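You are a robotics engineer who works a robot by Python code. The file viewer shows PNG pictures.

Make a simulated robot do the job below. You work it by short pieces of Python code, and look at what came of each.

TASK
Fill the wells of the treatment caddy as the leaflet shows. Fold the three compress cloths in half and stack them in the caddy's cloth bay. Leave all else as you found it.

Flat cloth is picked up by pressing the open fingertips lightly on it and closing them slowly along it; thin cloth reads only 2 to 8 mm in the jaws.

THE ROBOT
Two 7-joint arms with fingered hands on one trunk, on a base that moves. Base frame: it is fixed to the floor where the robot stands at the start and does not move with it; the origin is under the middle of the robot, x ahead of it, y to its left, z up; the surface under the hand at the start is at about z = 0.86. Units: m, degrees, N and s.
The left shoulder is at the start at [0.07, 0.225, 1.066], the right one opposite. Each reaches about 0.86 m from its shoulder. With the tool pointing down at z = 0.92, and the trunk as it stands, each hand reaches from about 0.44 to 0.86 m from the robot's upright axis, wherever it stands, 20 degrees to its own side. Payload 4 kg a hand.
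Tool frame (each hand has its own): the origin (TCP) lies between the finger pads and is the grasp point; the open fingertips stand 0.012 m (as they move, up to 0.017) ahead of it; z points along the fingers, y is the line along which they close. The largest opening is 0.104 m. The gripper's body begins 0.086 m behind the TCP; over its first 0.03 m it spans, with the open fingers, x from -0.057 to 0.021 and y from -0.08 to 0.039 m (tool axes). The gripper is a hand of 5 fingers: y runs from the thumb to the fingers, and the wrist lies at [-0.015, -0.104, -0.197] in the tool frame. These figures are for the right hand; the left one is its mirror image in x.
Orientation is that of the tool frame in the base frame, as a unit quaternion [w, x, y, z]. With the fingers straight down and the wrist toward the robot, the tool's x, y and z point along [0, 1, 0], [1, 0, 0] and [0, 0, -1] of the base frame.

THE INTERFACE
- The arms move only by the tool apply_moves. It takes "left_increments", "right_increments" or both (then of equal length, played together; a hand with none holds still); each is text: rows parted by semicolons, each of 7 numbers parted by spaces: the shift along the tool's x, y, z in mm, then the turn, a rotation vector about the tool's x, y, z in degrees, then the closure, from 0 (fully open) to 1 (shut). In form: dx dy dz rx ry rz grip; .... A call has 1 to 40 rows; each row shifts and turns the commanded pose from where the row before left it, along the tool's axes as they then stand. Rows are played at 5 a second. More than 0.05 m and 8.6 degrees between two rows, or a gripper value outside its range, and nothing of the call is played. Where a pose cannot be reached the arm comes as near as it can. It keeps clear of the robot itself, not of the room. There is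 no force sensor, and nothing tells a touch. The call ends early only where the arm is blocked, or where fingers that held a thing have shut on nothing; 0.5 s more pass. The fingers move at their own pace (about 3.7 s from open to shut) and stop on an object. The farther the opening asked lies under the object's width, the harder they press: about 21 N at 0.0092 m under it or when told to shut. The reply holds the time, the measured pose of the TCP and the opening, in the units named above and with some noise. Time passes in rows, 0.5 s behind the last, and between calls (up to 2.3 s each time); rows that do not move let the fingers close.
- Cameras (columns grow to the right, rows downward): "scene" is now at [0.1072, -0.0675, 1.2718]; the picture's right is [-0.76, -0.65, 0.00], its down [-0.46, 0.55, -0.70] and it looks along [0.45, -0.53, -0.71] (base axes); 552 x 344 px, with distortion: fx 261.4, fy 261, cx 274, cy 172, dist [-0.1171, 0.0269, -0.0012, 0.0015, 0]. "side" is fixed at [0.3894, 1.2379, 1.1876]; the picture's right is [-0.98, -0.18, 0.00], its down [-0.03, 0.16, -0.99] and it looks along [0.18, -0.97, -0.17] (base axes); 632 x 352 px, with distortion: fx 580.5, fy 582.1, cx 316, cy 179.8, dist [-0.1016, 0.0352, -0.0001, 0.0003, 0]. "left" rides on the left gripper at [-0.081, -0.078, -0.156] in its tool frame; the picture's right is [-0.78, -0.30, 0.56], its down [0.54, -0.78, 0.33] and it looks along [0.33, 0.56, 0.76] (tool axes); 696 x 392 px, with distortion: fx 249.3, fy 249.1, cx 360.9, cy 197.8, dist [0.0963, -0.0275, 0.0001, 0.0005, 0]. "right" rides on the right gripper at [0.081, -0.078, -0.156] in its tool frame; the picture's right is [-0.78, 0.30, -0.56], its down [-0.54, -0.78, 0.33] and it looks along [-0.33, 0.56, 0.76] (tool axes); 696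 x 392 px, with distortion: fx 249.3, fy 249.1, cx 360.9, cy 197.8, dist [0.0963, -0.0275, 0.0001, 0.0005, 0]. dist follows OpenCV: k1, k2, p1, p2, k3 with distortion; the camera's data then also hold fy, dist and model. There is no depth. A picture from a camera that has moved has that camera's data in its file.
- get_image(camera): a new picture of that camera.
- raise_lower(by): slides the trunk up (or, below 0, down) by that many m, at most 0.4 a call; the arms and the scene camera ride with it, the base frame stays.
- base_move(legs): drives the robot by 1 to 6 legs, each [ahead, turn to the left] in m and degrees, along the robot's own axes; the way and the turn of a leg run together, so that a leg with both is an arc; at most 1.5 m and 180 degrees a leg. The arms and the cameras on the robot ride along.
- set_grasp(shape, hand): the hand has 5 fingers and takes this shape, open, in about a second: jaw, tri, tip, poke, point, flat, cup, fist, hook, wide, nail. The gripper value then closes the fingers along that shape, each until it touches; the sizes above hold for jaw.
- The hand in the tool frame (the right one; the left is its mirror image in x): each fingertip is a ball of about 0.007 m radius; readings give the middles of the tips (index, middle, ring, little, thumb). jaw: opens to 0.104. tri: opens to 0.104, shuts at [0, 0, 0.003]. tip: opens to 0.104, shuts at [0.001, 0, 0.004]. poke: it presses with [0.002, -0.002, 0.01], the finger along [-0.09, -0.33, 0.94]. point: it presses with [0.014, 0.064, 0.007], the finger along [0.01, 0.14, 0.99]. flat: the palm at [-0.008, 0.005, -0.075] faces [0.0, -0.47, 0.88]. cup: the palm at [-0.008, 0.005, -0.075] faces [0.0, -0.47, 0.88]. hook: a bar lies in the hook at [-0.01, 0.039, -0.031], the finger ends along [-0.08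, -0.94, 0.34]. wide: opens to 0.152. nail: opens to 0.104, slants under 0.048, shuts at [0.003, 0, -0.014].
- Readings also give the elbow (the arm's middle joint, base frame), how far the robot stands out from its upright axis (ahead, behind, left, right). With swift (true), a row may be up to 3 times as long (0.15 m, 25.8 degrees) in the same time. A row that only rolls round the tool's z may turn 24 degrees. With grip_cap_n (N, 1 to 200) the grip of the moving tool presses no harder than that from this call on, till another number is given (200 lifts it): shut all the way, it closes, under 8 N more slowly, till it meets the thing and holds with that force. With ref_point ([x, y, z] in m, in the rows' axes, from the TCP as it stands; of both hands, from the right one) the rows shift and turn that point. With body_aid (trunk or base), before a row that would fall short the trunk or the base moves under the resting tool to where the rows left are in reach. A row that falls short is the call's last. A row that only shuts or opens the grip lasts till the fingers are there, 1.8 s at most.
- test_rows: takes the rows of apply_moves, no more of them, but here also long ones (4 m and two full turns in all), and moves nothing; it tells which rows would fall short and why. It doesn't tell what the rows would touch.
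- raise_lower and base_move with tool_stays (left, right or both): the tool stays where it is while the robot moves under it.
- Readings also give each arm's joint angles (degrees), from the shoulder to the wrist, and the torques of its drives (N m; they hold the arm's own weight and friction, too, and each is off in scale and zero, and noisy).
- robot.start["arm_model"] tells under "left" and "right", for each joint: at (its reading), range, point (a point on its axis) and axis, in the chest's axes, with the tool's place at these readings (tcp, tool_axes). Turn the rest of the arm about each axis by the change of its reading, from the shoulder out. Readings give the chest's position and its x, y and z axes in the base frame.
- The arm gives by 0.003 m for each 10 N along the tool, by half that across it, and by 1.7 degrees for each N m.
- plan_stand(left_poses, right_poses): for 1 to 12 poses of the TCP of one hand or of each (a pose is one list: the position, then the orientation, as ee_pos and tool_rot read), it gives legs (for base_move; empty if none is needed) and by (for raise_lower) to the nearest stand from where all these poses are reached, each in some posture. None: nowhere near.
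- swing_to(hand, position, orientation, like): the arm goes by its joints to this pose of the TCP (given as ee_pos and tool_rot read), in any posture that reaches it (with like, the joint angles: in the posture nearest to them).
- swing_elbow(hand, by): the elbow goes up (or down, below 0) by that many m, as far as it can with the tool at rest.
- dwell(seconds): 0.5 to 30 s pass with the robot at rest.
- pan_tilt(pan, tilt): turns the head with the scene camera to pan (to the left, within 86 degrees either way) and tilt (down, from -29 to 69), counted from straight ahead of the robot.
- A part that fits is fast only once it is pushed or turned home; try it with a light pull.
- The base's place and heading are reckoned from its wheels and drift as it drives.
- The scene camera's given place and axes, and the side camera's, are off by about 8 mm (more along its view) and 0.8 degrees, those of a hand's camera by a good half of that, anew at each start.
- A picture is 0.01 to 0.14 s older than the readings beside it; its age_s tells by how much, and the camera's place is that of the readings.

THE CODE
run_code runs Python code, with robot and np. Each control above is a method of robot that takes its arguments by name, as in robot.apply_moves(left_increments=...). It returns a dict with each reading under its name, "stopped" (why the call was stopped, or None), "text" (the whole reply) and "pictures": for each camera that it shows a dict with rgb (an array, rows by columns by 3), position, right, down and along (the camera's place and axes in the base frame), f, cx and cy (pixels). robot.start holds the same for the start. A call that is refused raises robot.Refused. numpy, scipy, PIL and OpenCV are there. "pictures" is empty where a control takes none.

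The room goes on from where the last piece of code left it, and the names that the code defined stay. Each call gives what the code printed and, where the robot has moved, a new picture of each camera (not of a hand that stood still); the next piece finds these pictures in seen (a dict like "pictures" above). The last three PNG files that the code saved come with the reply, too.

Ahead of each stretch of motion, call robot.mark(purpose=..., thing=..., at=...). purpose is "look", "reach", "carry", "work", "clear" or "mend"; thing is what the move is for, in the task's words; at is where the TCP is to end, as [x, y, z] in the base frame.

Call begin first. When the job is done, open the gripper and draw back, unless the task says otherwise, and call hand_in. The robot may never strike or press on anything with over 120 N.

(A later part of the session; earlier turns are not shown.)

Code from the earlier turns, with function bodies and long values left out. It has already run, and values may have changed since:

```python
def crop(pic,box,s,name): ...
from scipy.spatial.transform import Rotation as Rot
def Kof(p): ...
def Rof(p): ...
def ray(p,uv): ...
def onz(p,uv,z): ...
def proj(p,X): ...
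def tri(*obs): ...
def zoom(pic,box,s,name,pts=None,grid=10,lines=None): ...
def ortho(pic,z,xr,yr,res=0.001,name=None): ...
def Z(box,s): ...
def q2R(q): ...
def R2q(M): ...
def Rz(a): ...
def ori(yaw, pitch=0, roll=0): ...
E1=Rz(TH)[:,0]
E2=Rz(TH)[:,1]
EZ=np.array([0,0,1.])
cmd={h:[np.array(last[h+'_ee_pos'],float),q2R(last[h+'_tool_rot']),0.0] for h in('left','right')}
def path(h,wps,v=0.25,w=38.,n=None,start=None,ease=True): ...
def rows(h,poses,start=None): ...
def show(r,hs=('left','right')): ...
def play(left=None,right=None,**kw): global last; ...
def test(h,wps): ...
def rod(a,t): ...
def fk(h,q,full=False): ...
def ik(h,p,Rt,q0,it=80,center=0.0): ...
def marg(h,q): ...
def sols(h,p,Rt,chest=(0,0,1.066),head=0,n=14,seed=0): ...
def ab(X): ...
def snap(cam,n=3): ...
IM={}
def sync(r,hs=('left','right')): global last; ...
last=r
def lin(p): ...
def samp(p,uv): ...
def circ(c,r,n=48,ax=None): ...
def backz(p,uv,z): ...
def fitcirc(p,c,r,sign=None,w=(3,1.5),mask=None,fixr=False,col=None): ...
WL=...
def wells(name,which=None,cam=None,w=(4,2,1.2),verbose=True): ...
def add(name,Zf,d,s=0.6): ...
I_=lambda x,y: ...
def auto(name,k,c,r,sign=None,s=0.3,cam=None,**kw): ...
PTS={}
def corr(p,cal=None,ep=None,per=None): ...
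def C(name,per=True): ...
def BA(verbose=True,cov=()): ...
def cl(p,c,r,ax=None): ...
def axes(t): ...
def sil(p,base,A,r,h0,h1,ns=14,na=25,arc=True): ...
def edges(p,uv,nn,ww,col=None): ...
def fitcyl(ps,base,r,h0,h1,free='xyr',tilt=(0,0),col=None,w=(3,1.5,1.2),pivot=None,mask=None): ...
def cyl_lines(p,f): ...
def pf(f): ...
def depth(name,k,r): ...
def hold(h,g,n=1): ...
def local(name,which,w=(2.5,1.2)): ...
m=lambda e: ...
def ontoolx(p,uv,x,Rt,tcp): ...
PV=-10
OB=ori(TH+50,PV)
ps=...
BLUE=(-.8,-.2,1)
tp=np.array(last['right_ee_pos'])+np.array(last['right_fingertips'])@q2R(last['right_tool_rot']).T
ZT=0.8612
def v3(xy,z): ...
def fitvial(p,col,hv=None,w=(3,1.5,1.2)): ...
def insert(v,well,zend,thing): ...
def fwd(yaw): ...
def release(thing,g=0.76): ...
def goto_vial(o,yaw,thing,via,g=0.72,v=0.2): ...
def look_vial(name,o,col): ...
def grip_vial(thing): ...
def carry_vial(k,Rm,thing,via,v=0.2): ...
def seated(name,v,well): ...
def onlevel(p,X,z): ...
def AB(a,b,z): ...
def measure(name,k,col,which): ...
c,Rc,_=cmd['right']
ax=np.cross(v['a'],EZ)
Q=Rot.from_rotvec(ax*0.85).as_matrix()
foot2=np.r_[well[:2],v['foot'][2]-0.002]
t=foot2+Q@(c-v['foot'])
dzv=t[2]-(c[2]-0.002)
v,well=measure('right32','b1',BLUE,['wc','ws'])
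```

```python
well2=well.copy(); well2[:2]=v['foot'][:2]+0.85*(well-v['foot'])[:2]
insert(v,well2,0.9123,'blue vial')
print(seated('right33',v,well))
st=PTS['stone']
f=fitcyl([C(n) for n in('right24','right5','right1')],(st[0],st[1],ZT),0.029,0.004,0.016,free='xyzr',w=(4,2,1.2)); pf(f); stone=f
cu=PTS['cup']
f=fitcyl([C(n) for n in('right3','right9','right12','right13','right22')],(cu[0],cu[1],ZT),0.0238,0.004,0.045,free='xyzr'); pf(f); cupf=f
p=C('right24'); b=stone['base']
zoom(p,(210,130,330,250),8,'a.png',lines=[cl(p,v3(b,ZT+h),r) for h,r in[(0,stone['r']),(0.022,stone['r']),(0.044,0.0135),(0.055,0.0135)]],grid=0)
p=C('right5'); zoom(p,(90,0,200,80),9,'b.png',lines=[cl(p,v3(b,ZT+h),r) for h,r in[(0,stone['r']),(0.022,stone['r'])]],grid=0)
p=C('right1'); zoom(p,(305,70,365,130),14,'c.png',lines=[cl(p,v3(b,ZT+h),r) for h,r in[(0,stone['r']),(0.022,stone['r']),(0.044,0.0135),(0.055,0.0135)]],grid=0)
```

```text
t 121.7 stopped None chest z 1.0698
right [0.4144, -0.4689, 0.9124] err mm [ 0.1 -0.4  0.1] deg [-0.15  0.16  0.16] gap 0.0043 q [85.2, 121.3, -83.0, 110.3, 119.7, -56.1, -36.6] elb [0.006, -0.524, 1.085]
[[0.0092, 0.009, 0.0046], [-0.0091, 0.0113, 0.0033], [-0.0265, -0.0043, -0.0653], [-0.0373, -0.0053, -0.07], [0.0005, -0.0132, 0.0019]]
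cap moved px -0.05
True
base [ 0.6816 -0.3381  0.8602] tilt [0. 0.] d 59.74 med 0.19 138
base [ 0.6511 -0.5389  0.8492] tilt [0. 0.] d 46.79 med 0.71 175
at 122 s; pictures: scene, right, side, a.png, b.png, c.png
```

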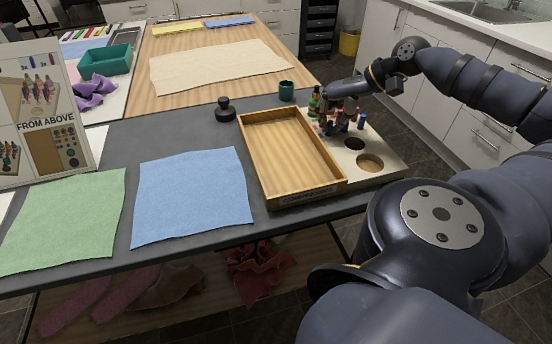

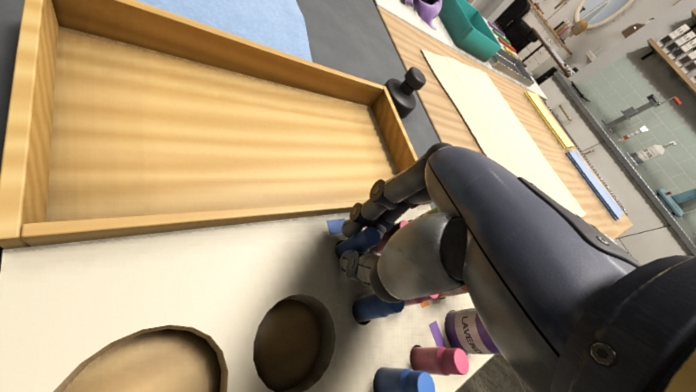

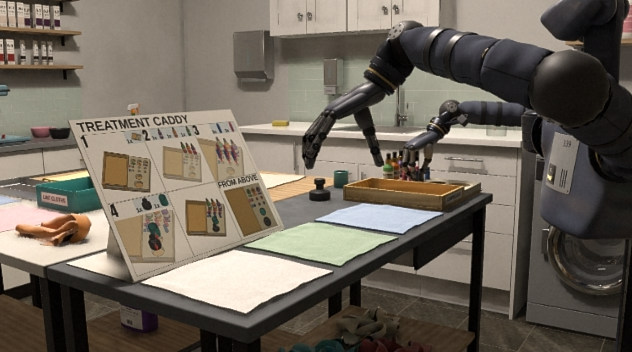

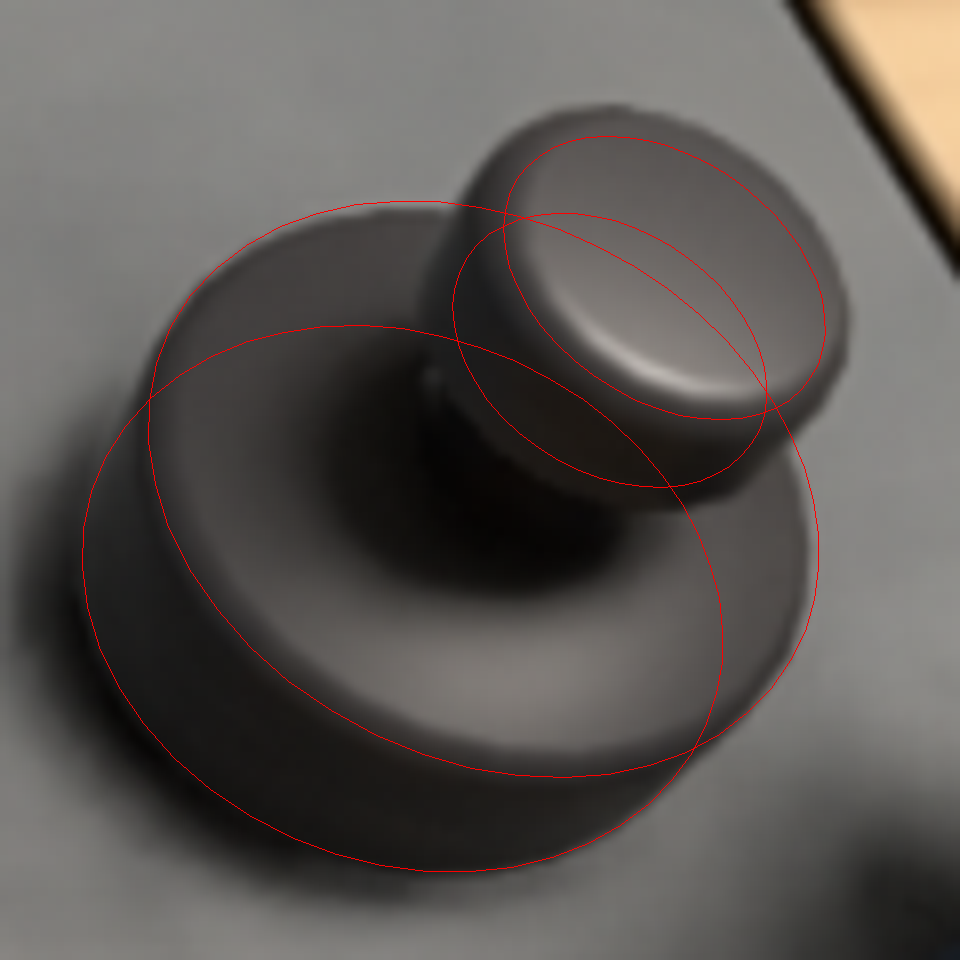

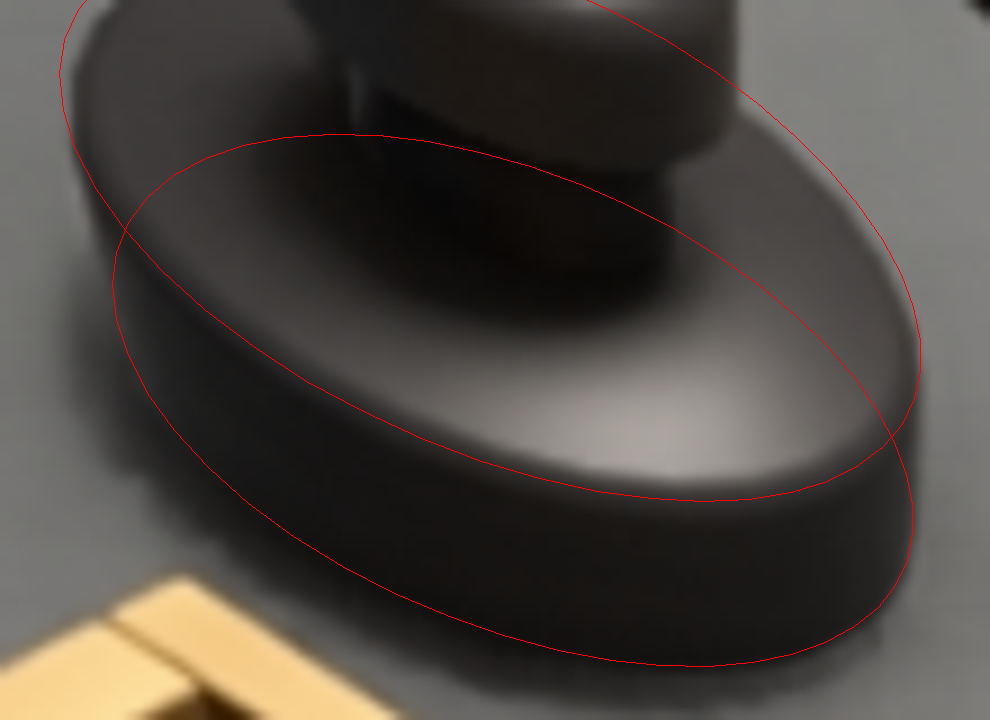

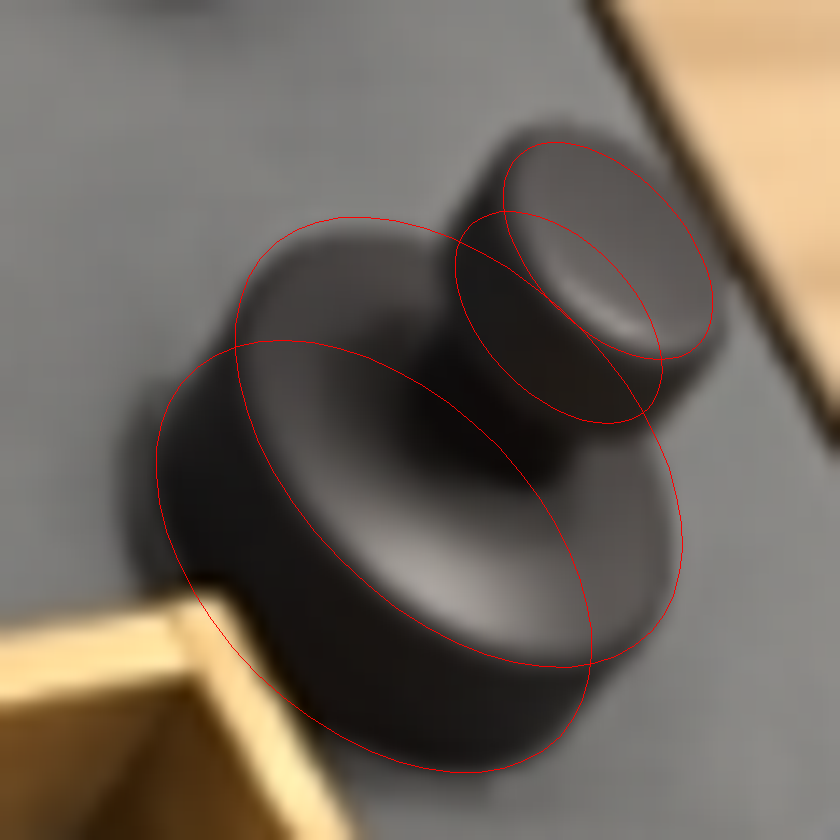

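```python
ws=PTS['ws']; wc=PTS['wc']; c=cmd['right'][0]
for yw in(10,25,40):
    print(yw,test('right',[(v3(c,0.98),OB),((0.6816,-0.338,0.97),ori(10)),((0.6816,-0.338,0.913),ori(10)),((0.6816,-0.338,0.98),ori(10)),(AB(0.48,-0.2,0.98),ori(yw)),(v3(ws,0.97),ori(yw)),(v3(ws,0.923),ori(yw)),(v3(ws,1.0),ori(yw)),(v3(cu,1.0),ori(15)),(v3(cu,0.9),ori(15)),(v3(cu,1.0),ori(15)),(AB(0.55,-0.2,1.0),ori(40)),(v3(wc,0.99),ori(54)),(v3(wc,0.91),ori(54))]).split('\n')[0])
p=C('right3'); zoom(p,(225,130,335,240),9,'a.png',lines=[cl(p,v3(cu,z),r) for z,r in[(0.8607,0.0238),(0.9114,0.0238)]],grid=0)
p=C('right13'); zoom(p,(255,15,345,115),9,'b.png',lines=[cl(p,v3(cu,z),r) for z,r in[(0.8607,0.0238),(0.9114,0.0238)]],grid=0)
```

```text
10 every row is in reach
25 every row is in reach
40 every row is in reach
at 122 s; pictures: scene, side, a.png, b.png
```

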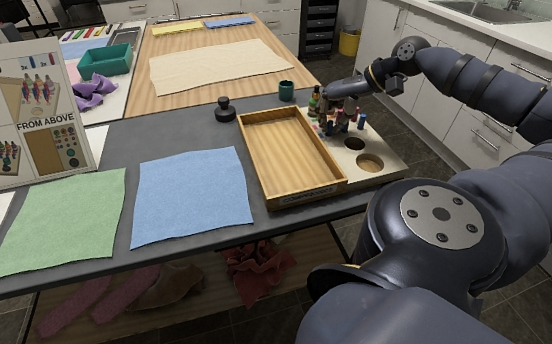

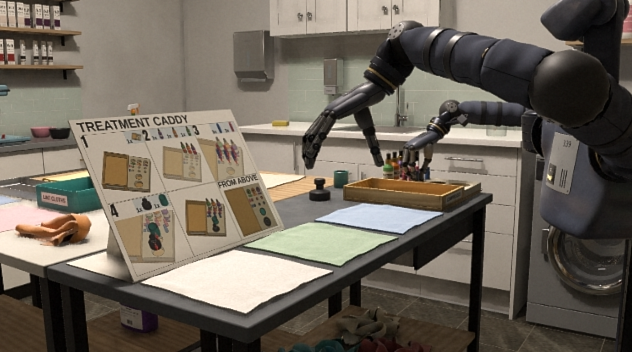

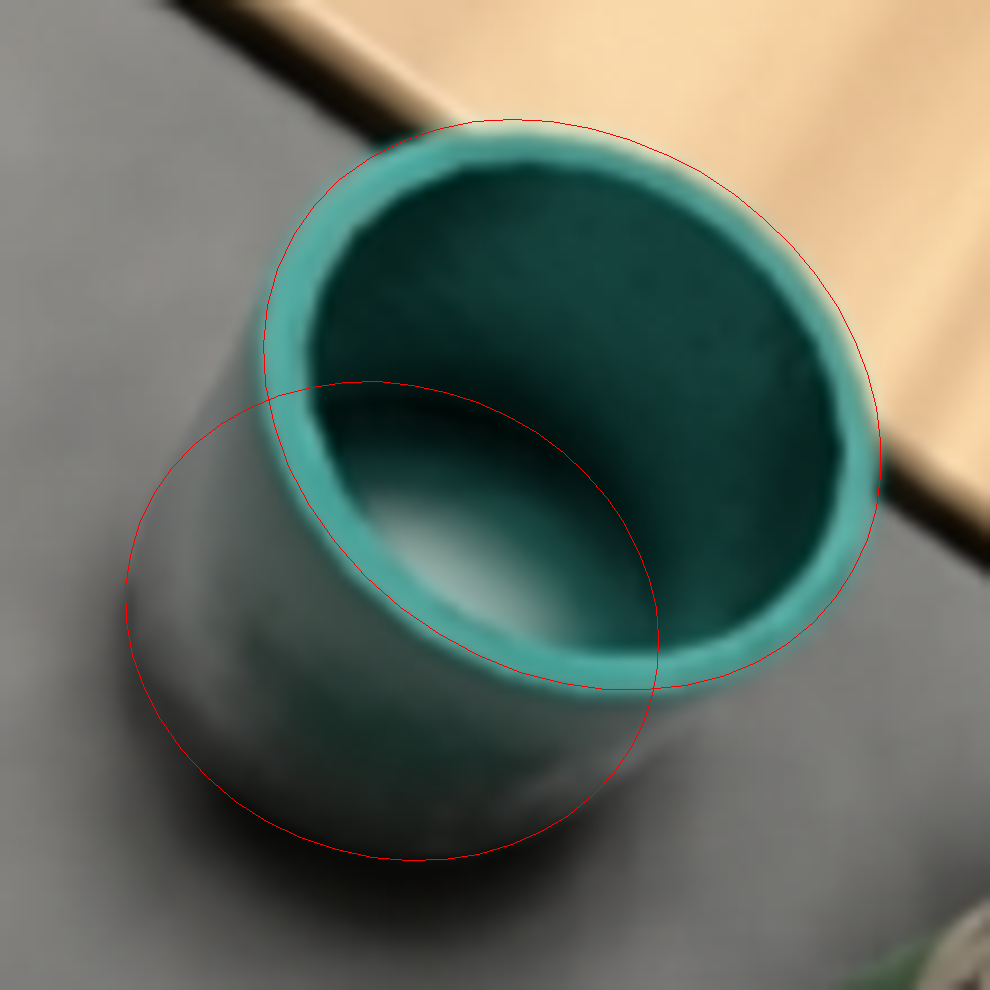

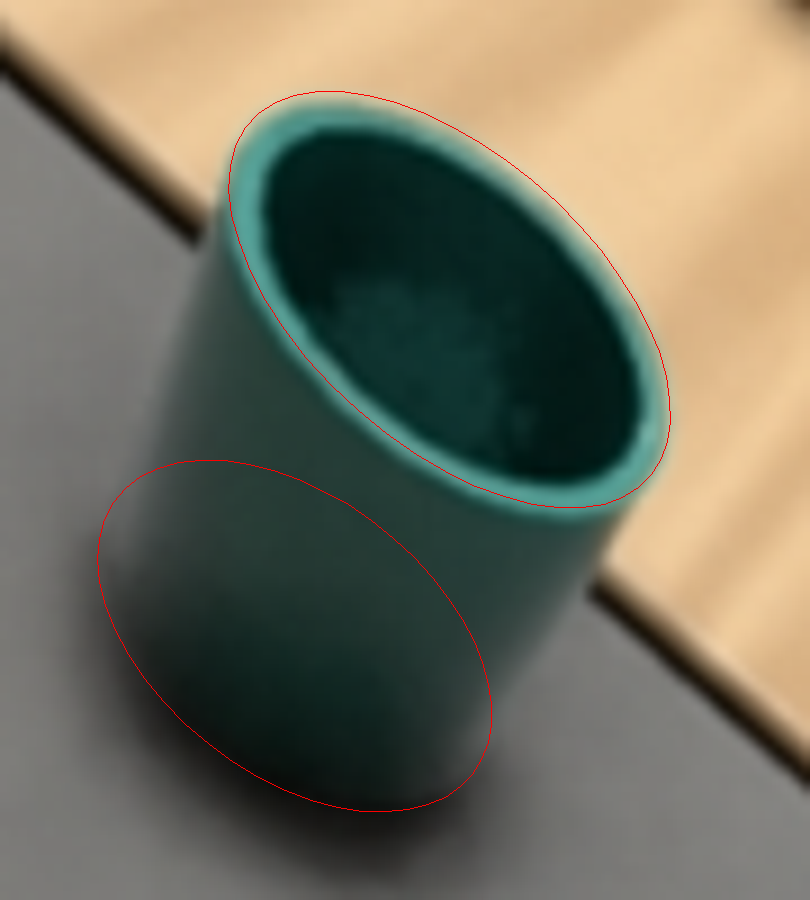

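```python
for n in('right0','right2','right3','right5','right9','right13','right22'):
    auto(n,'cup',v3(cu,0.9095),0.0207,sign=1,w=(2,1.2),col=(-.3,.8,.4),cam=C(n))
BA(verbose=False,cov=('cup','wc','ws')); ZP=PTS['wg'][2]
for k in WL: WL[k]=(PTS[k][0],PTS[k][1],WL[k][2])
release('blue vial',0.78)
c,Rc,_=cmd['right']; O1=ori(10); o=np.array([0.6816,-0.338]); t=v3(o-0.0003*fwd(10),0.913)
robot.mark(purpose='reach',thing='stone',at=list(t))
ps=path('right',[(v3(c,0.955),Rc,0.78),(v3(c+0.012*E1+0.06*E2,0.98),ori(24,-5),0.6),(v3(t-0.03*E1-0.02*E2,0.975),ori(12),0.47),(v3(t,0.95),O1,0.47)],v=0.18)
ps+=path('right',[(t,O1,0.47)],v=0.07,start=ps[-1],ease=False)
play(right=ps); print(last['right_fingertips'])
IM['right34']=snap('right',3); p=C('right34')
tp=np.array(last['right_ee_pos'])+np.array(last['right_fingertips'])@q2R(last['right_tool_rot']).T; print(tp[[0,1,4]])
zoom(p,(285,180,425,320),7,'a.png',lines=[cl(p,v3(o,0.8607+h),r) for h,r in[(0,0.0298),(0.043,0.0157),(0.054,0.0157)]],pts=proj(p,tp),grid=0)
```

```text
right0 cup [392.4 113.5] [ 0.6502 -0.5387  0.9095] d 40.4 rms 0.05 48
right2 cup [255.9 218.3] [ 0.6484 -0.5381  0.9095] d 41.4 rms 0.07 35
right3 cup [290.6 174.3] [ 0.6483 -0.5381  0.9095] d 41.5 rms 0.02 44
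right5 cup [362.2 127.7] [ 0.6491 -0.5385  0.9095] d 41.0 rms 0.08 48
right9 cup [333.7 101.9] [ 0.6489 -0.5384  0.9095] d 41.0 rms 0.09 48
right13 cup [305.7  48.8] [ 0.6492 -0.5382  0.9095] d 41.2 rms 0.01 48
right22 cup [310.2  63.2] [ 0.6499 -0.5384  0.9095] d 40.5 rms 0.14 48
cup [ 0.6481 -0.5373  0.9108] [0.7 0.6 1.1]
wc [ 0.3521 -0.49    0.8909] [0.4 0.4 1. ]
ws [ 0.2895 -0.4637  0.8909] [0.5 0.5 1. ]
t 123.2 stopped None chest z 1.0698
right [0.4144, -0.4689, 0.9125] err mm [ 0.1 -0.4  0.2] deg [-0.15  0.16  0.16] gap 0.023 q [85.2, 121.3, -83.0, 110.3, 119.7, -56.1, -36.6] elb [0.006, -0.524, 1.085]
Traceback (most recent call last):
  File "code51", line 7, in <module>
    c,Rc,_=cmd['right']; O1=ori(10); o=np.array([0.6816,-0.338]); t=v3(o-0.0003*fwd(10),0.913)
                                                                       ~^~~~~~~~~~~~~~~
ValueError: operands could not be broadcast together with shapes (2,) (3,)
at 123 s; pictures: scene, right, side
```

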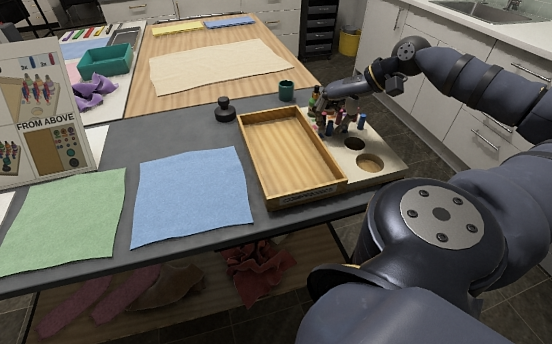

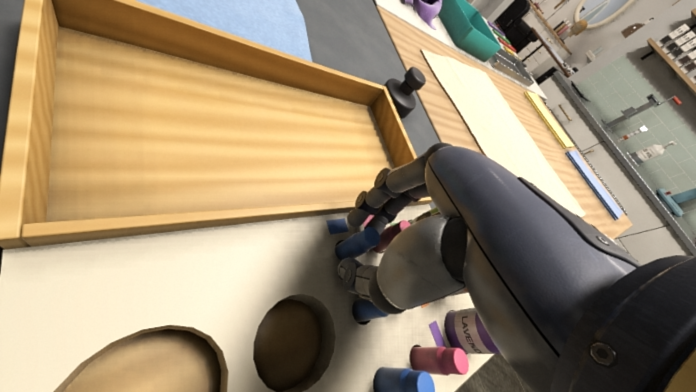

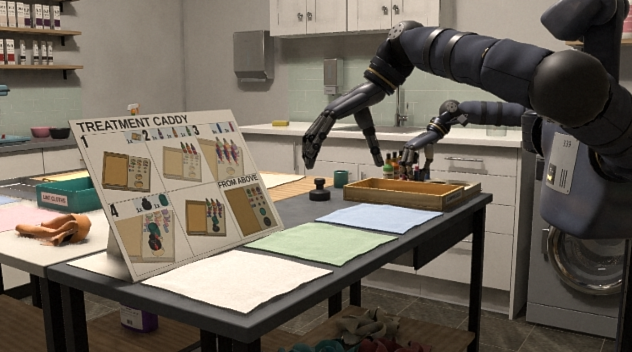

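```python
c,Rc,_=cmd['right']; O1=ori(10); o=np.array([0.6816,-0.3377,0]); t=v3(o-0.0003*fwd(10),0.913)
robot.mark(purpose='reach',thing='stone',at=list(t))
ps=path('right',[(v3(c,0.955),Rc,0.78),(v3(c+0.012*E1+0.06*E2,0.98),ori(24,-5),0.6),(v3(t-0.03*E1-0.02*E2,0.975),ori(12),0.47),(v3(t,0.95),O1,0.47)],v=0.18)
ps+=path('right',[(t,O1,0.47)],v=0.07,start=ps[-1],ease=False)
play(right=ps); print(last['right_fingertips'])
IM['right34']=snap('right',3); p=C('right34')
tp=np.array(last['right_ee_pos'])+np.array(last['right_fingertips'])@q2R(last['right_tool_rot']).T; print(tp[[0,1,4]])
zoom(p,(285,180,425,320),7,'a.png',lines=[cl(p,v3(o,0.8607+h),r) for h,r in[(0,0.0298),(0.043,0.0157),(0.054,0.0157)]],pts=proj(p,tp),grid=0)
```

```text
t 126.4 stopped None chest z 1.07
right [0.6824, -0.3377, 0.9124] err mm [ 1.1  0.1 -0.6] deg [-0.01  0.16  0.14] gap 0.0546 q [73.9, 66.7, -60.4, 83.9, 72.7, -68.1, 15.0] elb [0.3, -0.477, 1.039]
[[0.0094, 0.035, 0.0039], [-0.0091, 0.0341, 0.0034], [-0.0237, -0.0071, -0.0552], [-0.0368, -0.0093, -0.0616], [-0.0008, -0.0346, 0.003]]
[[ 0.7152 -0.3223  0.9084]
 [ 0.7176 -0.3407  0.9089]
 [ 0.6485 -0.3446  0.9095]]
at 126 s; pictures: scene, right, side, a.png
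```

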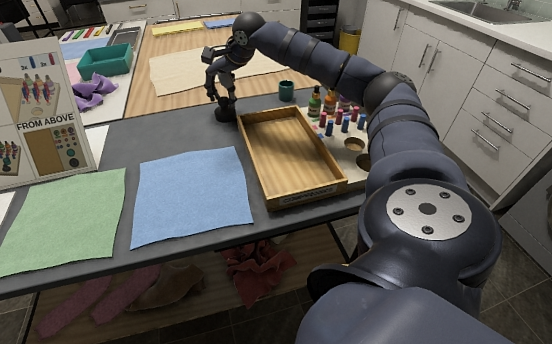

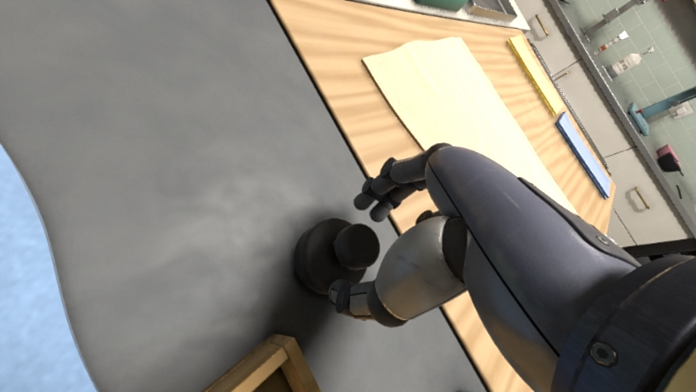

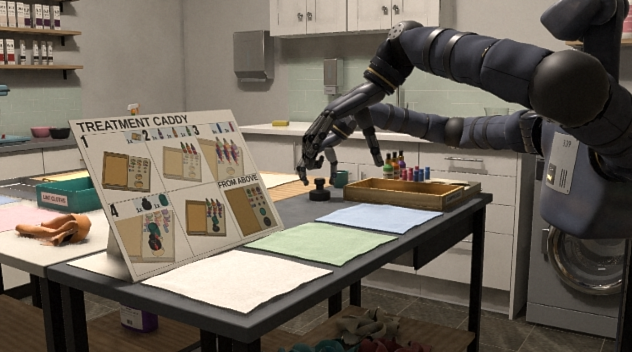

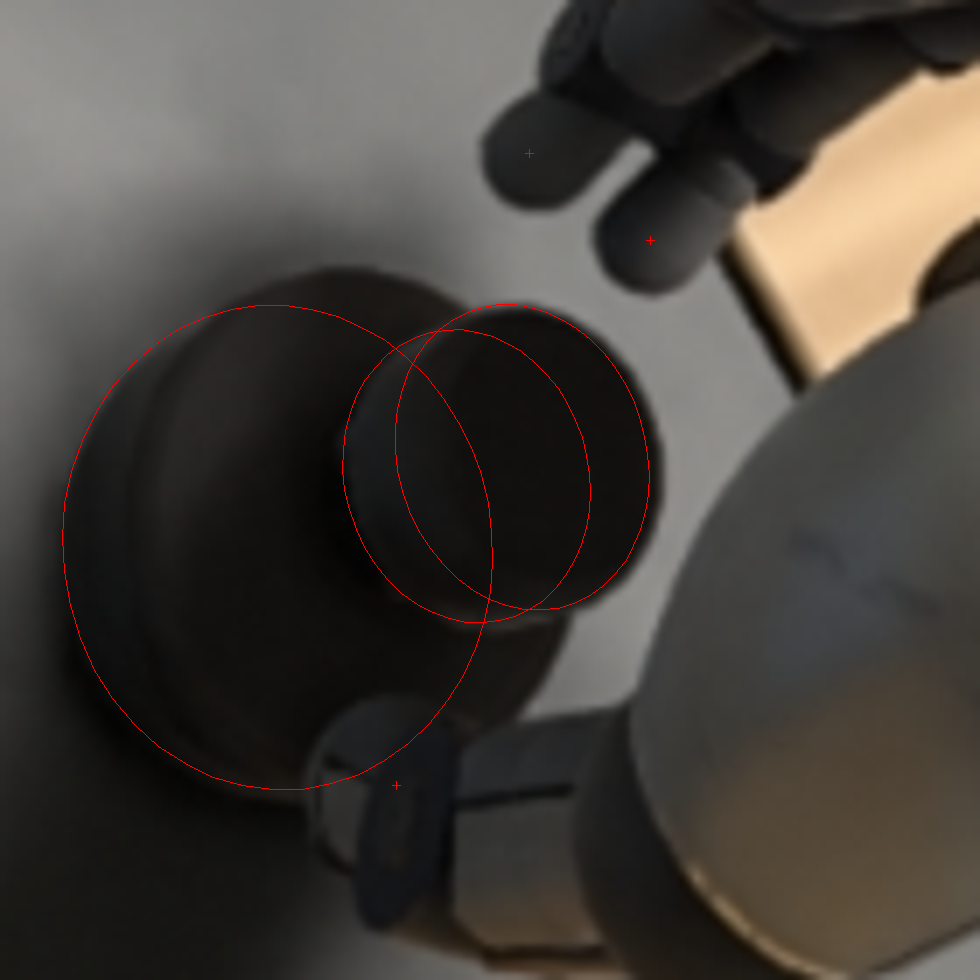

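```python
cmd['right'][0]=cmd['right'][0]+[0.0008,0,0]
c=cmd['right'][0]; t=c+[-0.001,-0.0004,0.0008]
play(right=[(t,O1,0.5),(t,O1,1.0)],grip_cap_n=12); print(last['right_fingertips']); ZS=t[2]
IM['right35']=snap('right',2)
if 0.018<last['right_finger_gap']<0.034:
    w=PTS['ws']; OS=ori(22); c=t
    robot.mark(purpose='carry',thing='stone',at=[w[0],w[1],ZS+0.010])
    play(right=path('right',[(v3(c,0.95),O1,1),(v3(c-0.04*E1-0.01*E2,0.98),ori(11),1),(AB(0.49,-0.2,0.98),ori(18),1),(v3(w+0.01*E2,0.968),OS,1),(v3(w,ZS+0.036),OS,1)],v=0.15))
    print(last['right_fingertips'])
    IM['right36']=snap('right',3); p=C('right36'); b0=v3(w,ZP+0.006)
    zoom(p,(225,150,425,330),6,'a.png',lines=[cl(p,b0,0.0298),cl(p,b0+[0,0,0.054],0.0157),cl(p,w,0.0309)],grid=0)
    zoom(IM['right35'],(225,150,425,330),6,'b.png',lines=[cl(p,b0,0.0298),cl(p,b0+[0,0,0.054],0.0157)],grid=0)
```

```text
t 128.7 stopped None chest z 1.07
right [0.6807, -0.338, 0.9135] err mm [-0.4  0.2 -0.3] deg [-0.01  0.16  0.14] gap 0.0232 q [73.8, 66.9, -60.3, 84.2, 72.8, -68.2, 15.1] elb [0.298, -0.478, 1.039]
[[0.0094, 0.0184, 0.0041], [-0.0094, 0.0164, 0.0035], [-0.0253, -0.0072, -0.0606], [-0.0359, -0.0081, -0.0673], [-0.0007, -0.0226, 0.0029]]
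t 132.5 stopped None chest z 1.0701
right [0.2889, -0.464, 0.9494] err mm [-0.6 -0.3 -0.4] deg [0.   0.   0.02] gap 0.0232 q [93.9, 141.3, -74.9, 125.5, 114.6, -73.0, -27.4] elb [-0.097, -0.47, 1.059]
[[0.0094, 0.0184, 0.0041], [-0.0094, 0.0164, 0.0035], [-0.0236, -0.0037, -0.0657], [-0.0374, -0.0067, -0.0708], [0.0011, -0.0211, 0.0029]]
at 133 s; pictures: scene, right, side, a.png, b.png
```

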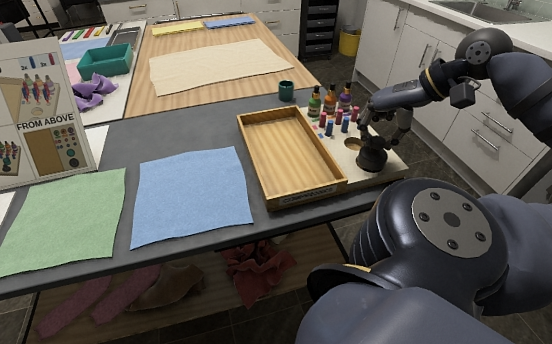

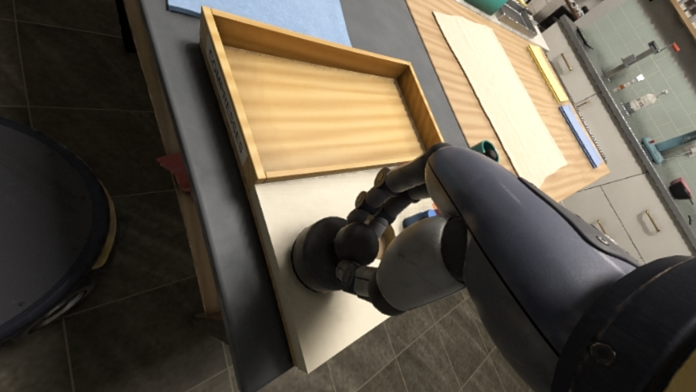

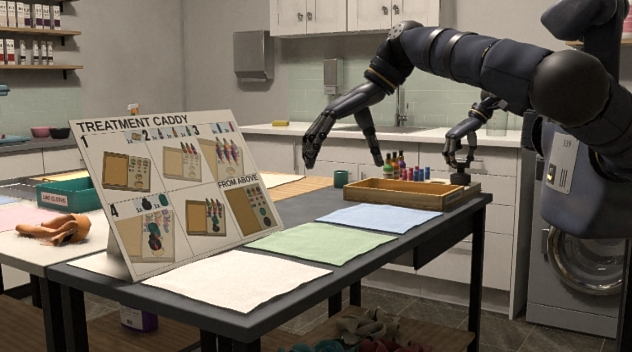

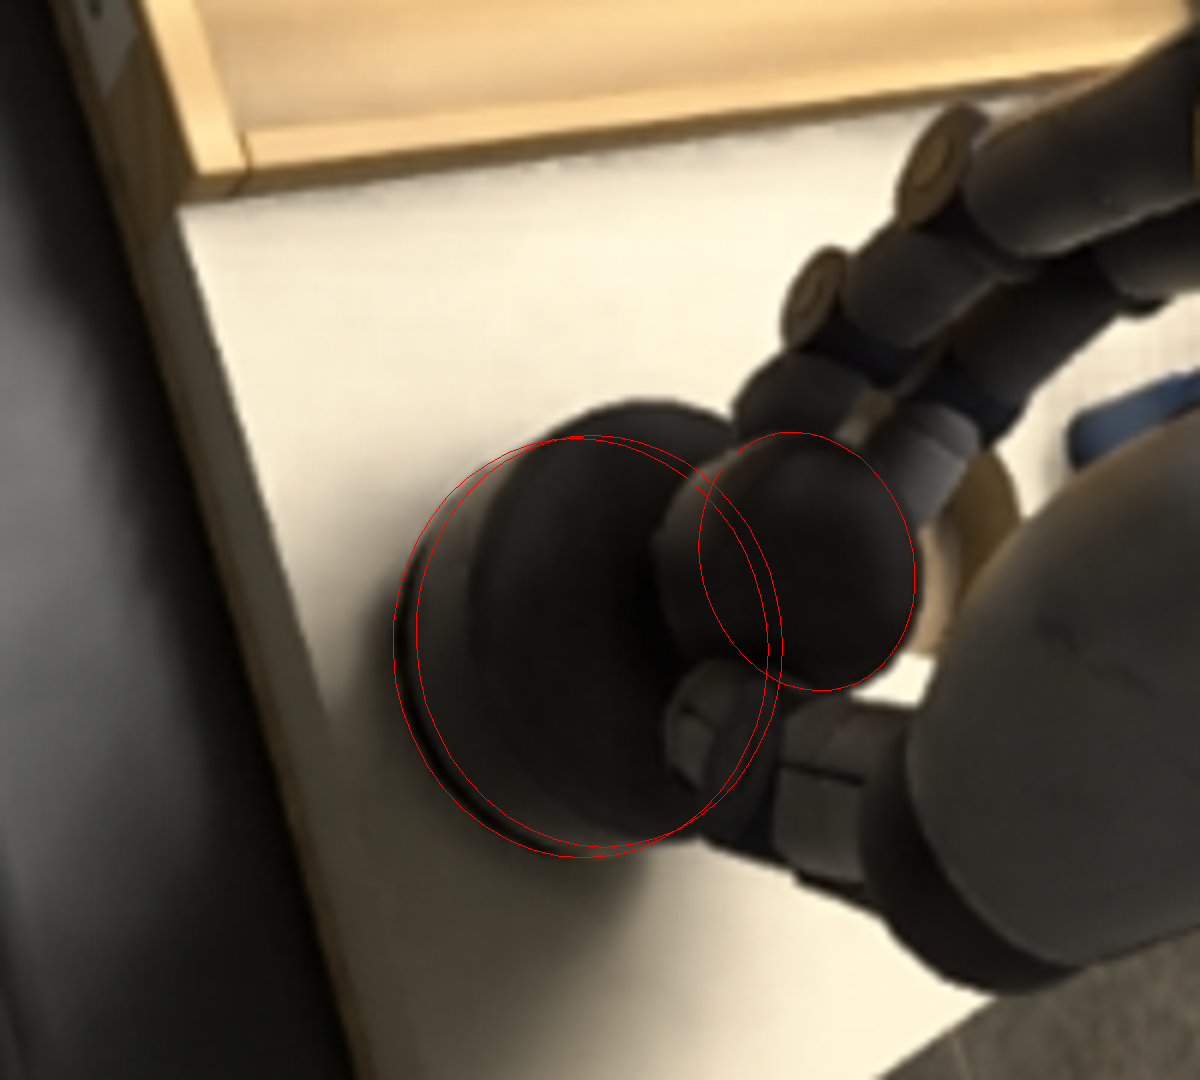

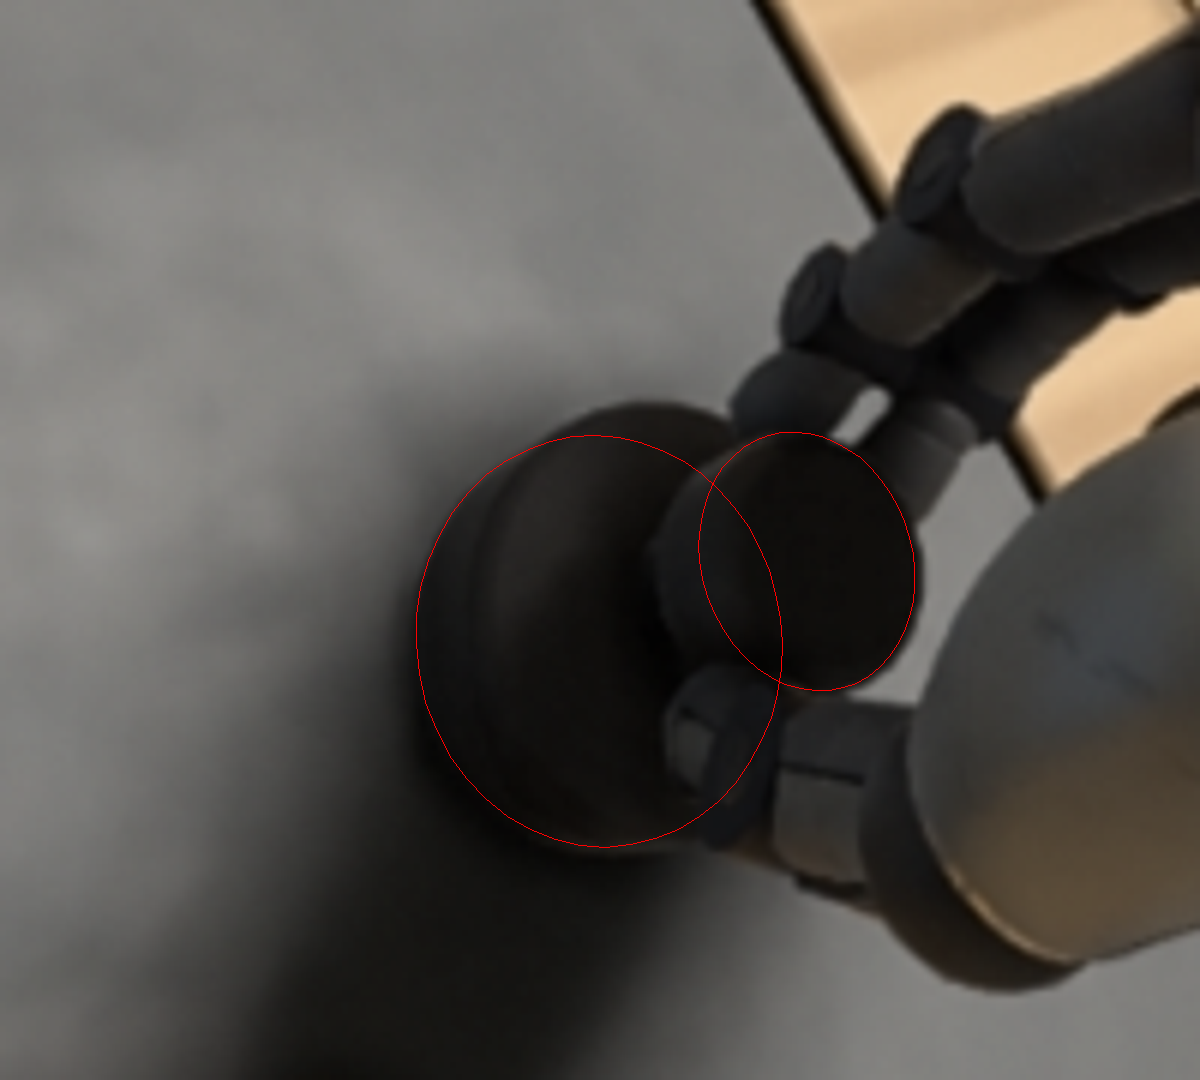

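```python
IM['right36']=snap('right',6); p=C('right36')
cen=proj(p,w)[0]
ff=fitcirc(p,w,0.0309,sign=1,mask=lambda e:(e[:,0]<cen[0]-5)&(e[:,1]>236),fixr=True,w=(1.2,1.0)); print('well',ff['c'],ff['n'],ff['rms'],'model',w)
zb=ZP+0.006-0.0002
fb=fitcirc(p,v3(w,zb),0.0298,sign=-1,mask=lambda e:(e[:,0]<cen[0]-5)&(e[:,1]>242),fixr=True,w=(1.5,1.0)); print('foot',fb['c'],fb['n'],fb['rms'])
fs=fitcyl([p],v3(w,zb),0.0298,0.002,0.018,free='xy',w=(1.2,1.0),mask=lambda e:(e[:,0]<338)); pf(fs)
q=dict(p); q['rgb']=((p['rgb']/255.)**0.55*255).astype('u1')
zoom(q,(280,205,370,300),11,'a.png',lines=[cl(p,fb['c'],0.0298),cl(p,ff['c'],0.0309),cl(p,fb['c']+[0,0,0.0195],0.0295)],grid=0)
zoom(q,(280,205,370,300),11,'b.png',grid=0)
```

```text
well [ 0.2898 -0.4639  0.8909] 15 0.11760194032118455 model [ 0.2895 -0.4637  0.8909]
foot [ 0.2886 -0.4634  0.8967] 13 0.00955676014190545
base [ 0.2885 -0.4633  0.8967] tilt [0. 0.] d 59.6 med 0.07 45
at 133 s; pictures: a.png, b.png
```

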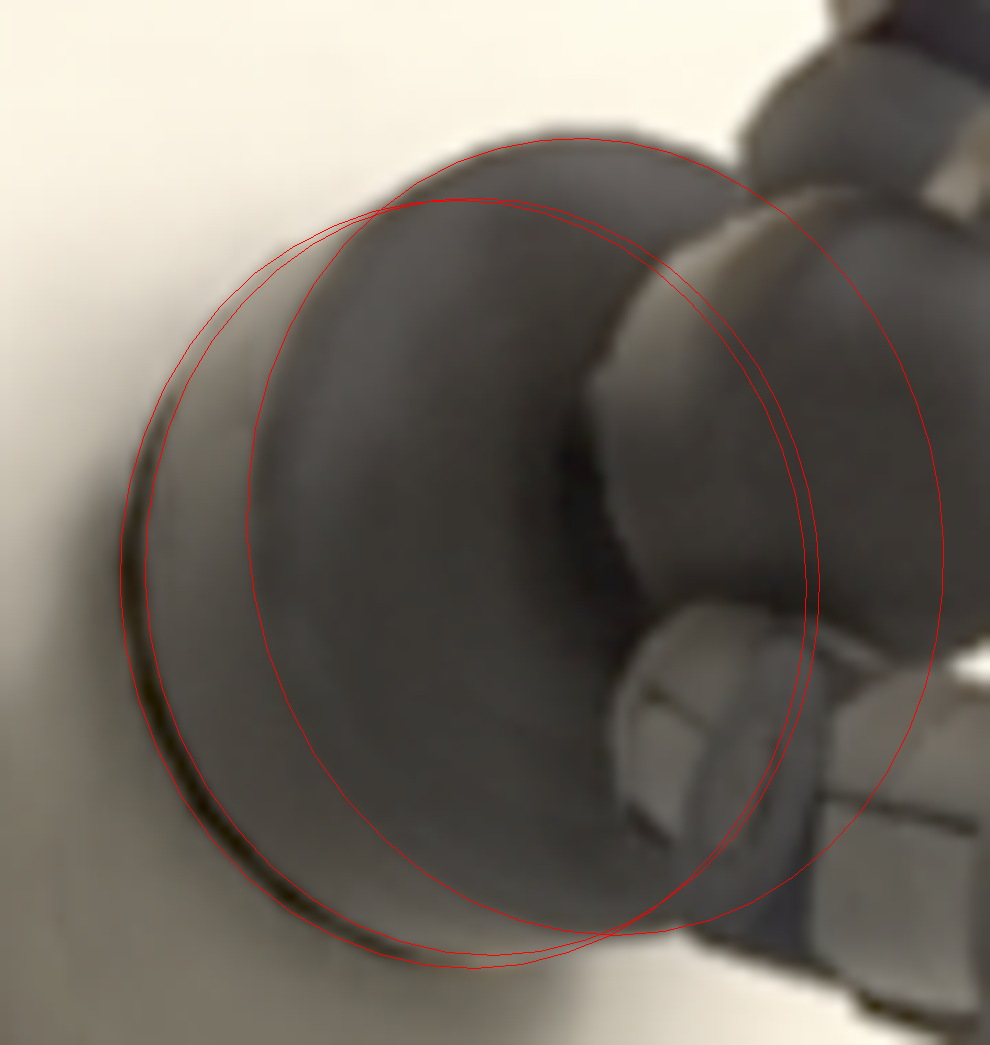

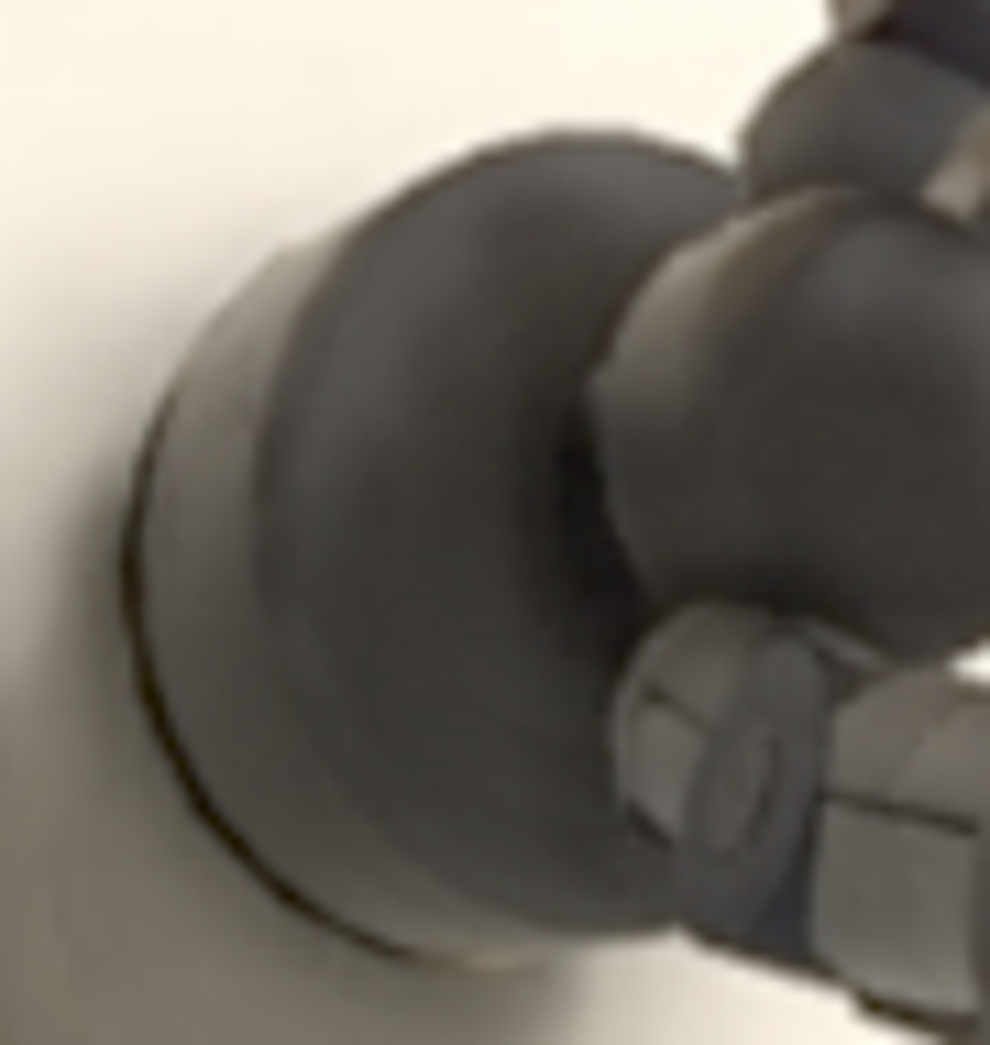

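```python
insert(dict(foot=fb['c'],a=EZ),fb['c']+[0.0011,-0.0005,0],ZS+0.0103,'stone')
IM['right37']=snap('right',3); p=C('right37')
q=dict(p); q['rgb']=((p['rgb']/255.)**0.55*255).astype('u1')
zoom(q,(280,205,390,300),9,'a.png',lines=[cl(p,w,0.0309)],grid=0)
zoom(snap('scene',3),(320,90,420,190),9,'b.png',grid=0)
```

```text
t 134.3 stopped None chest z 1.0701
right [0.2905, -0.4649, 0.924] err mm [-0.1 -0.7 -0.1] deg [-0.09  0.06 -0.08] gap 0.0232 q [94.6, 142.1, -80.1, 126.4, 111.9, -69.6, -28.9] elb [-0.1, -0.467, 1.054]
[[0.0094, 0.0184, 0.0041], [-0.0094, 0.0164, 0.0035], [-0.0236, -0.0037, -0.0657], [-0.0374, -0.0067, -0.0708], [0.0011, -0.0211, 0.0029]]
at 134 s; pictures: scene, right, side, a.png, b.png
```

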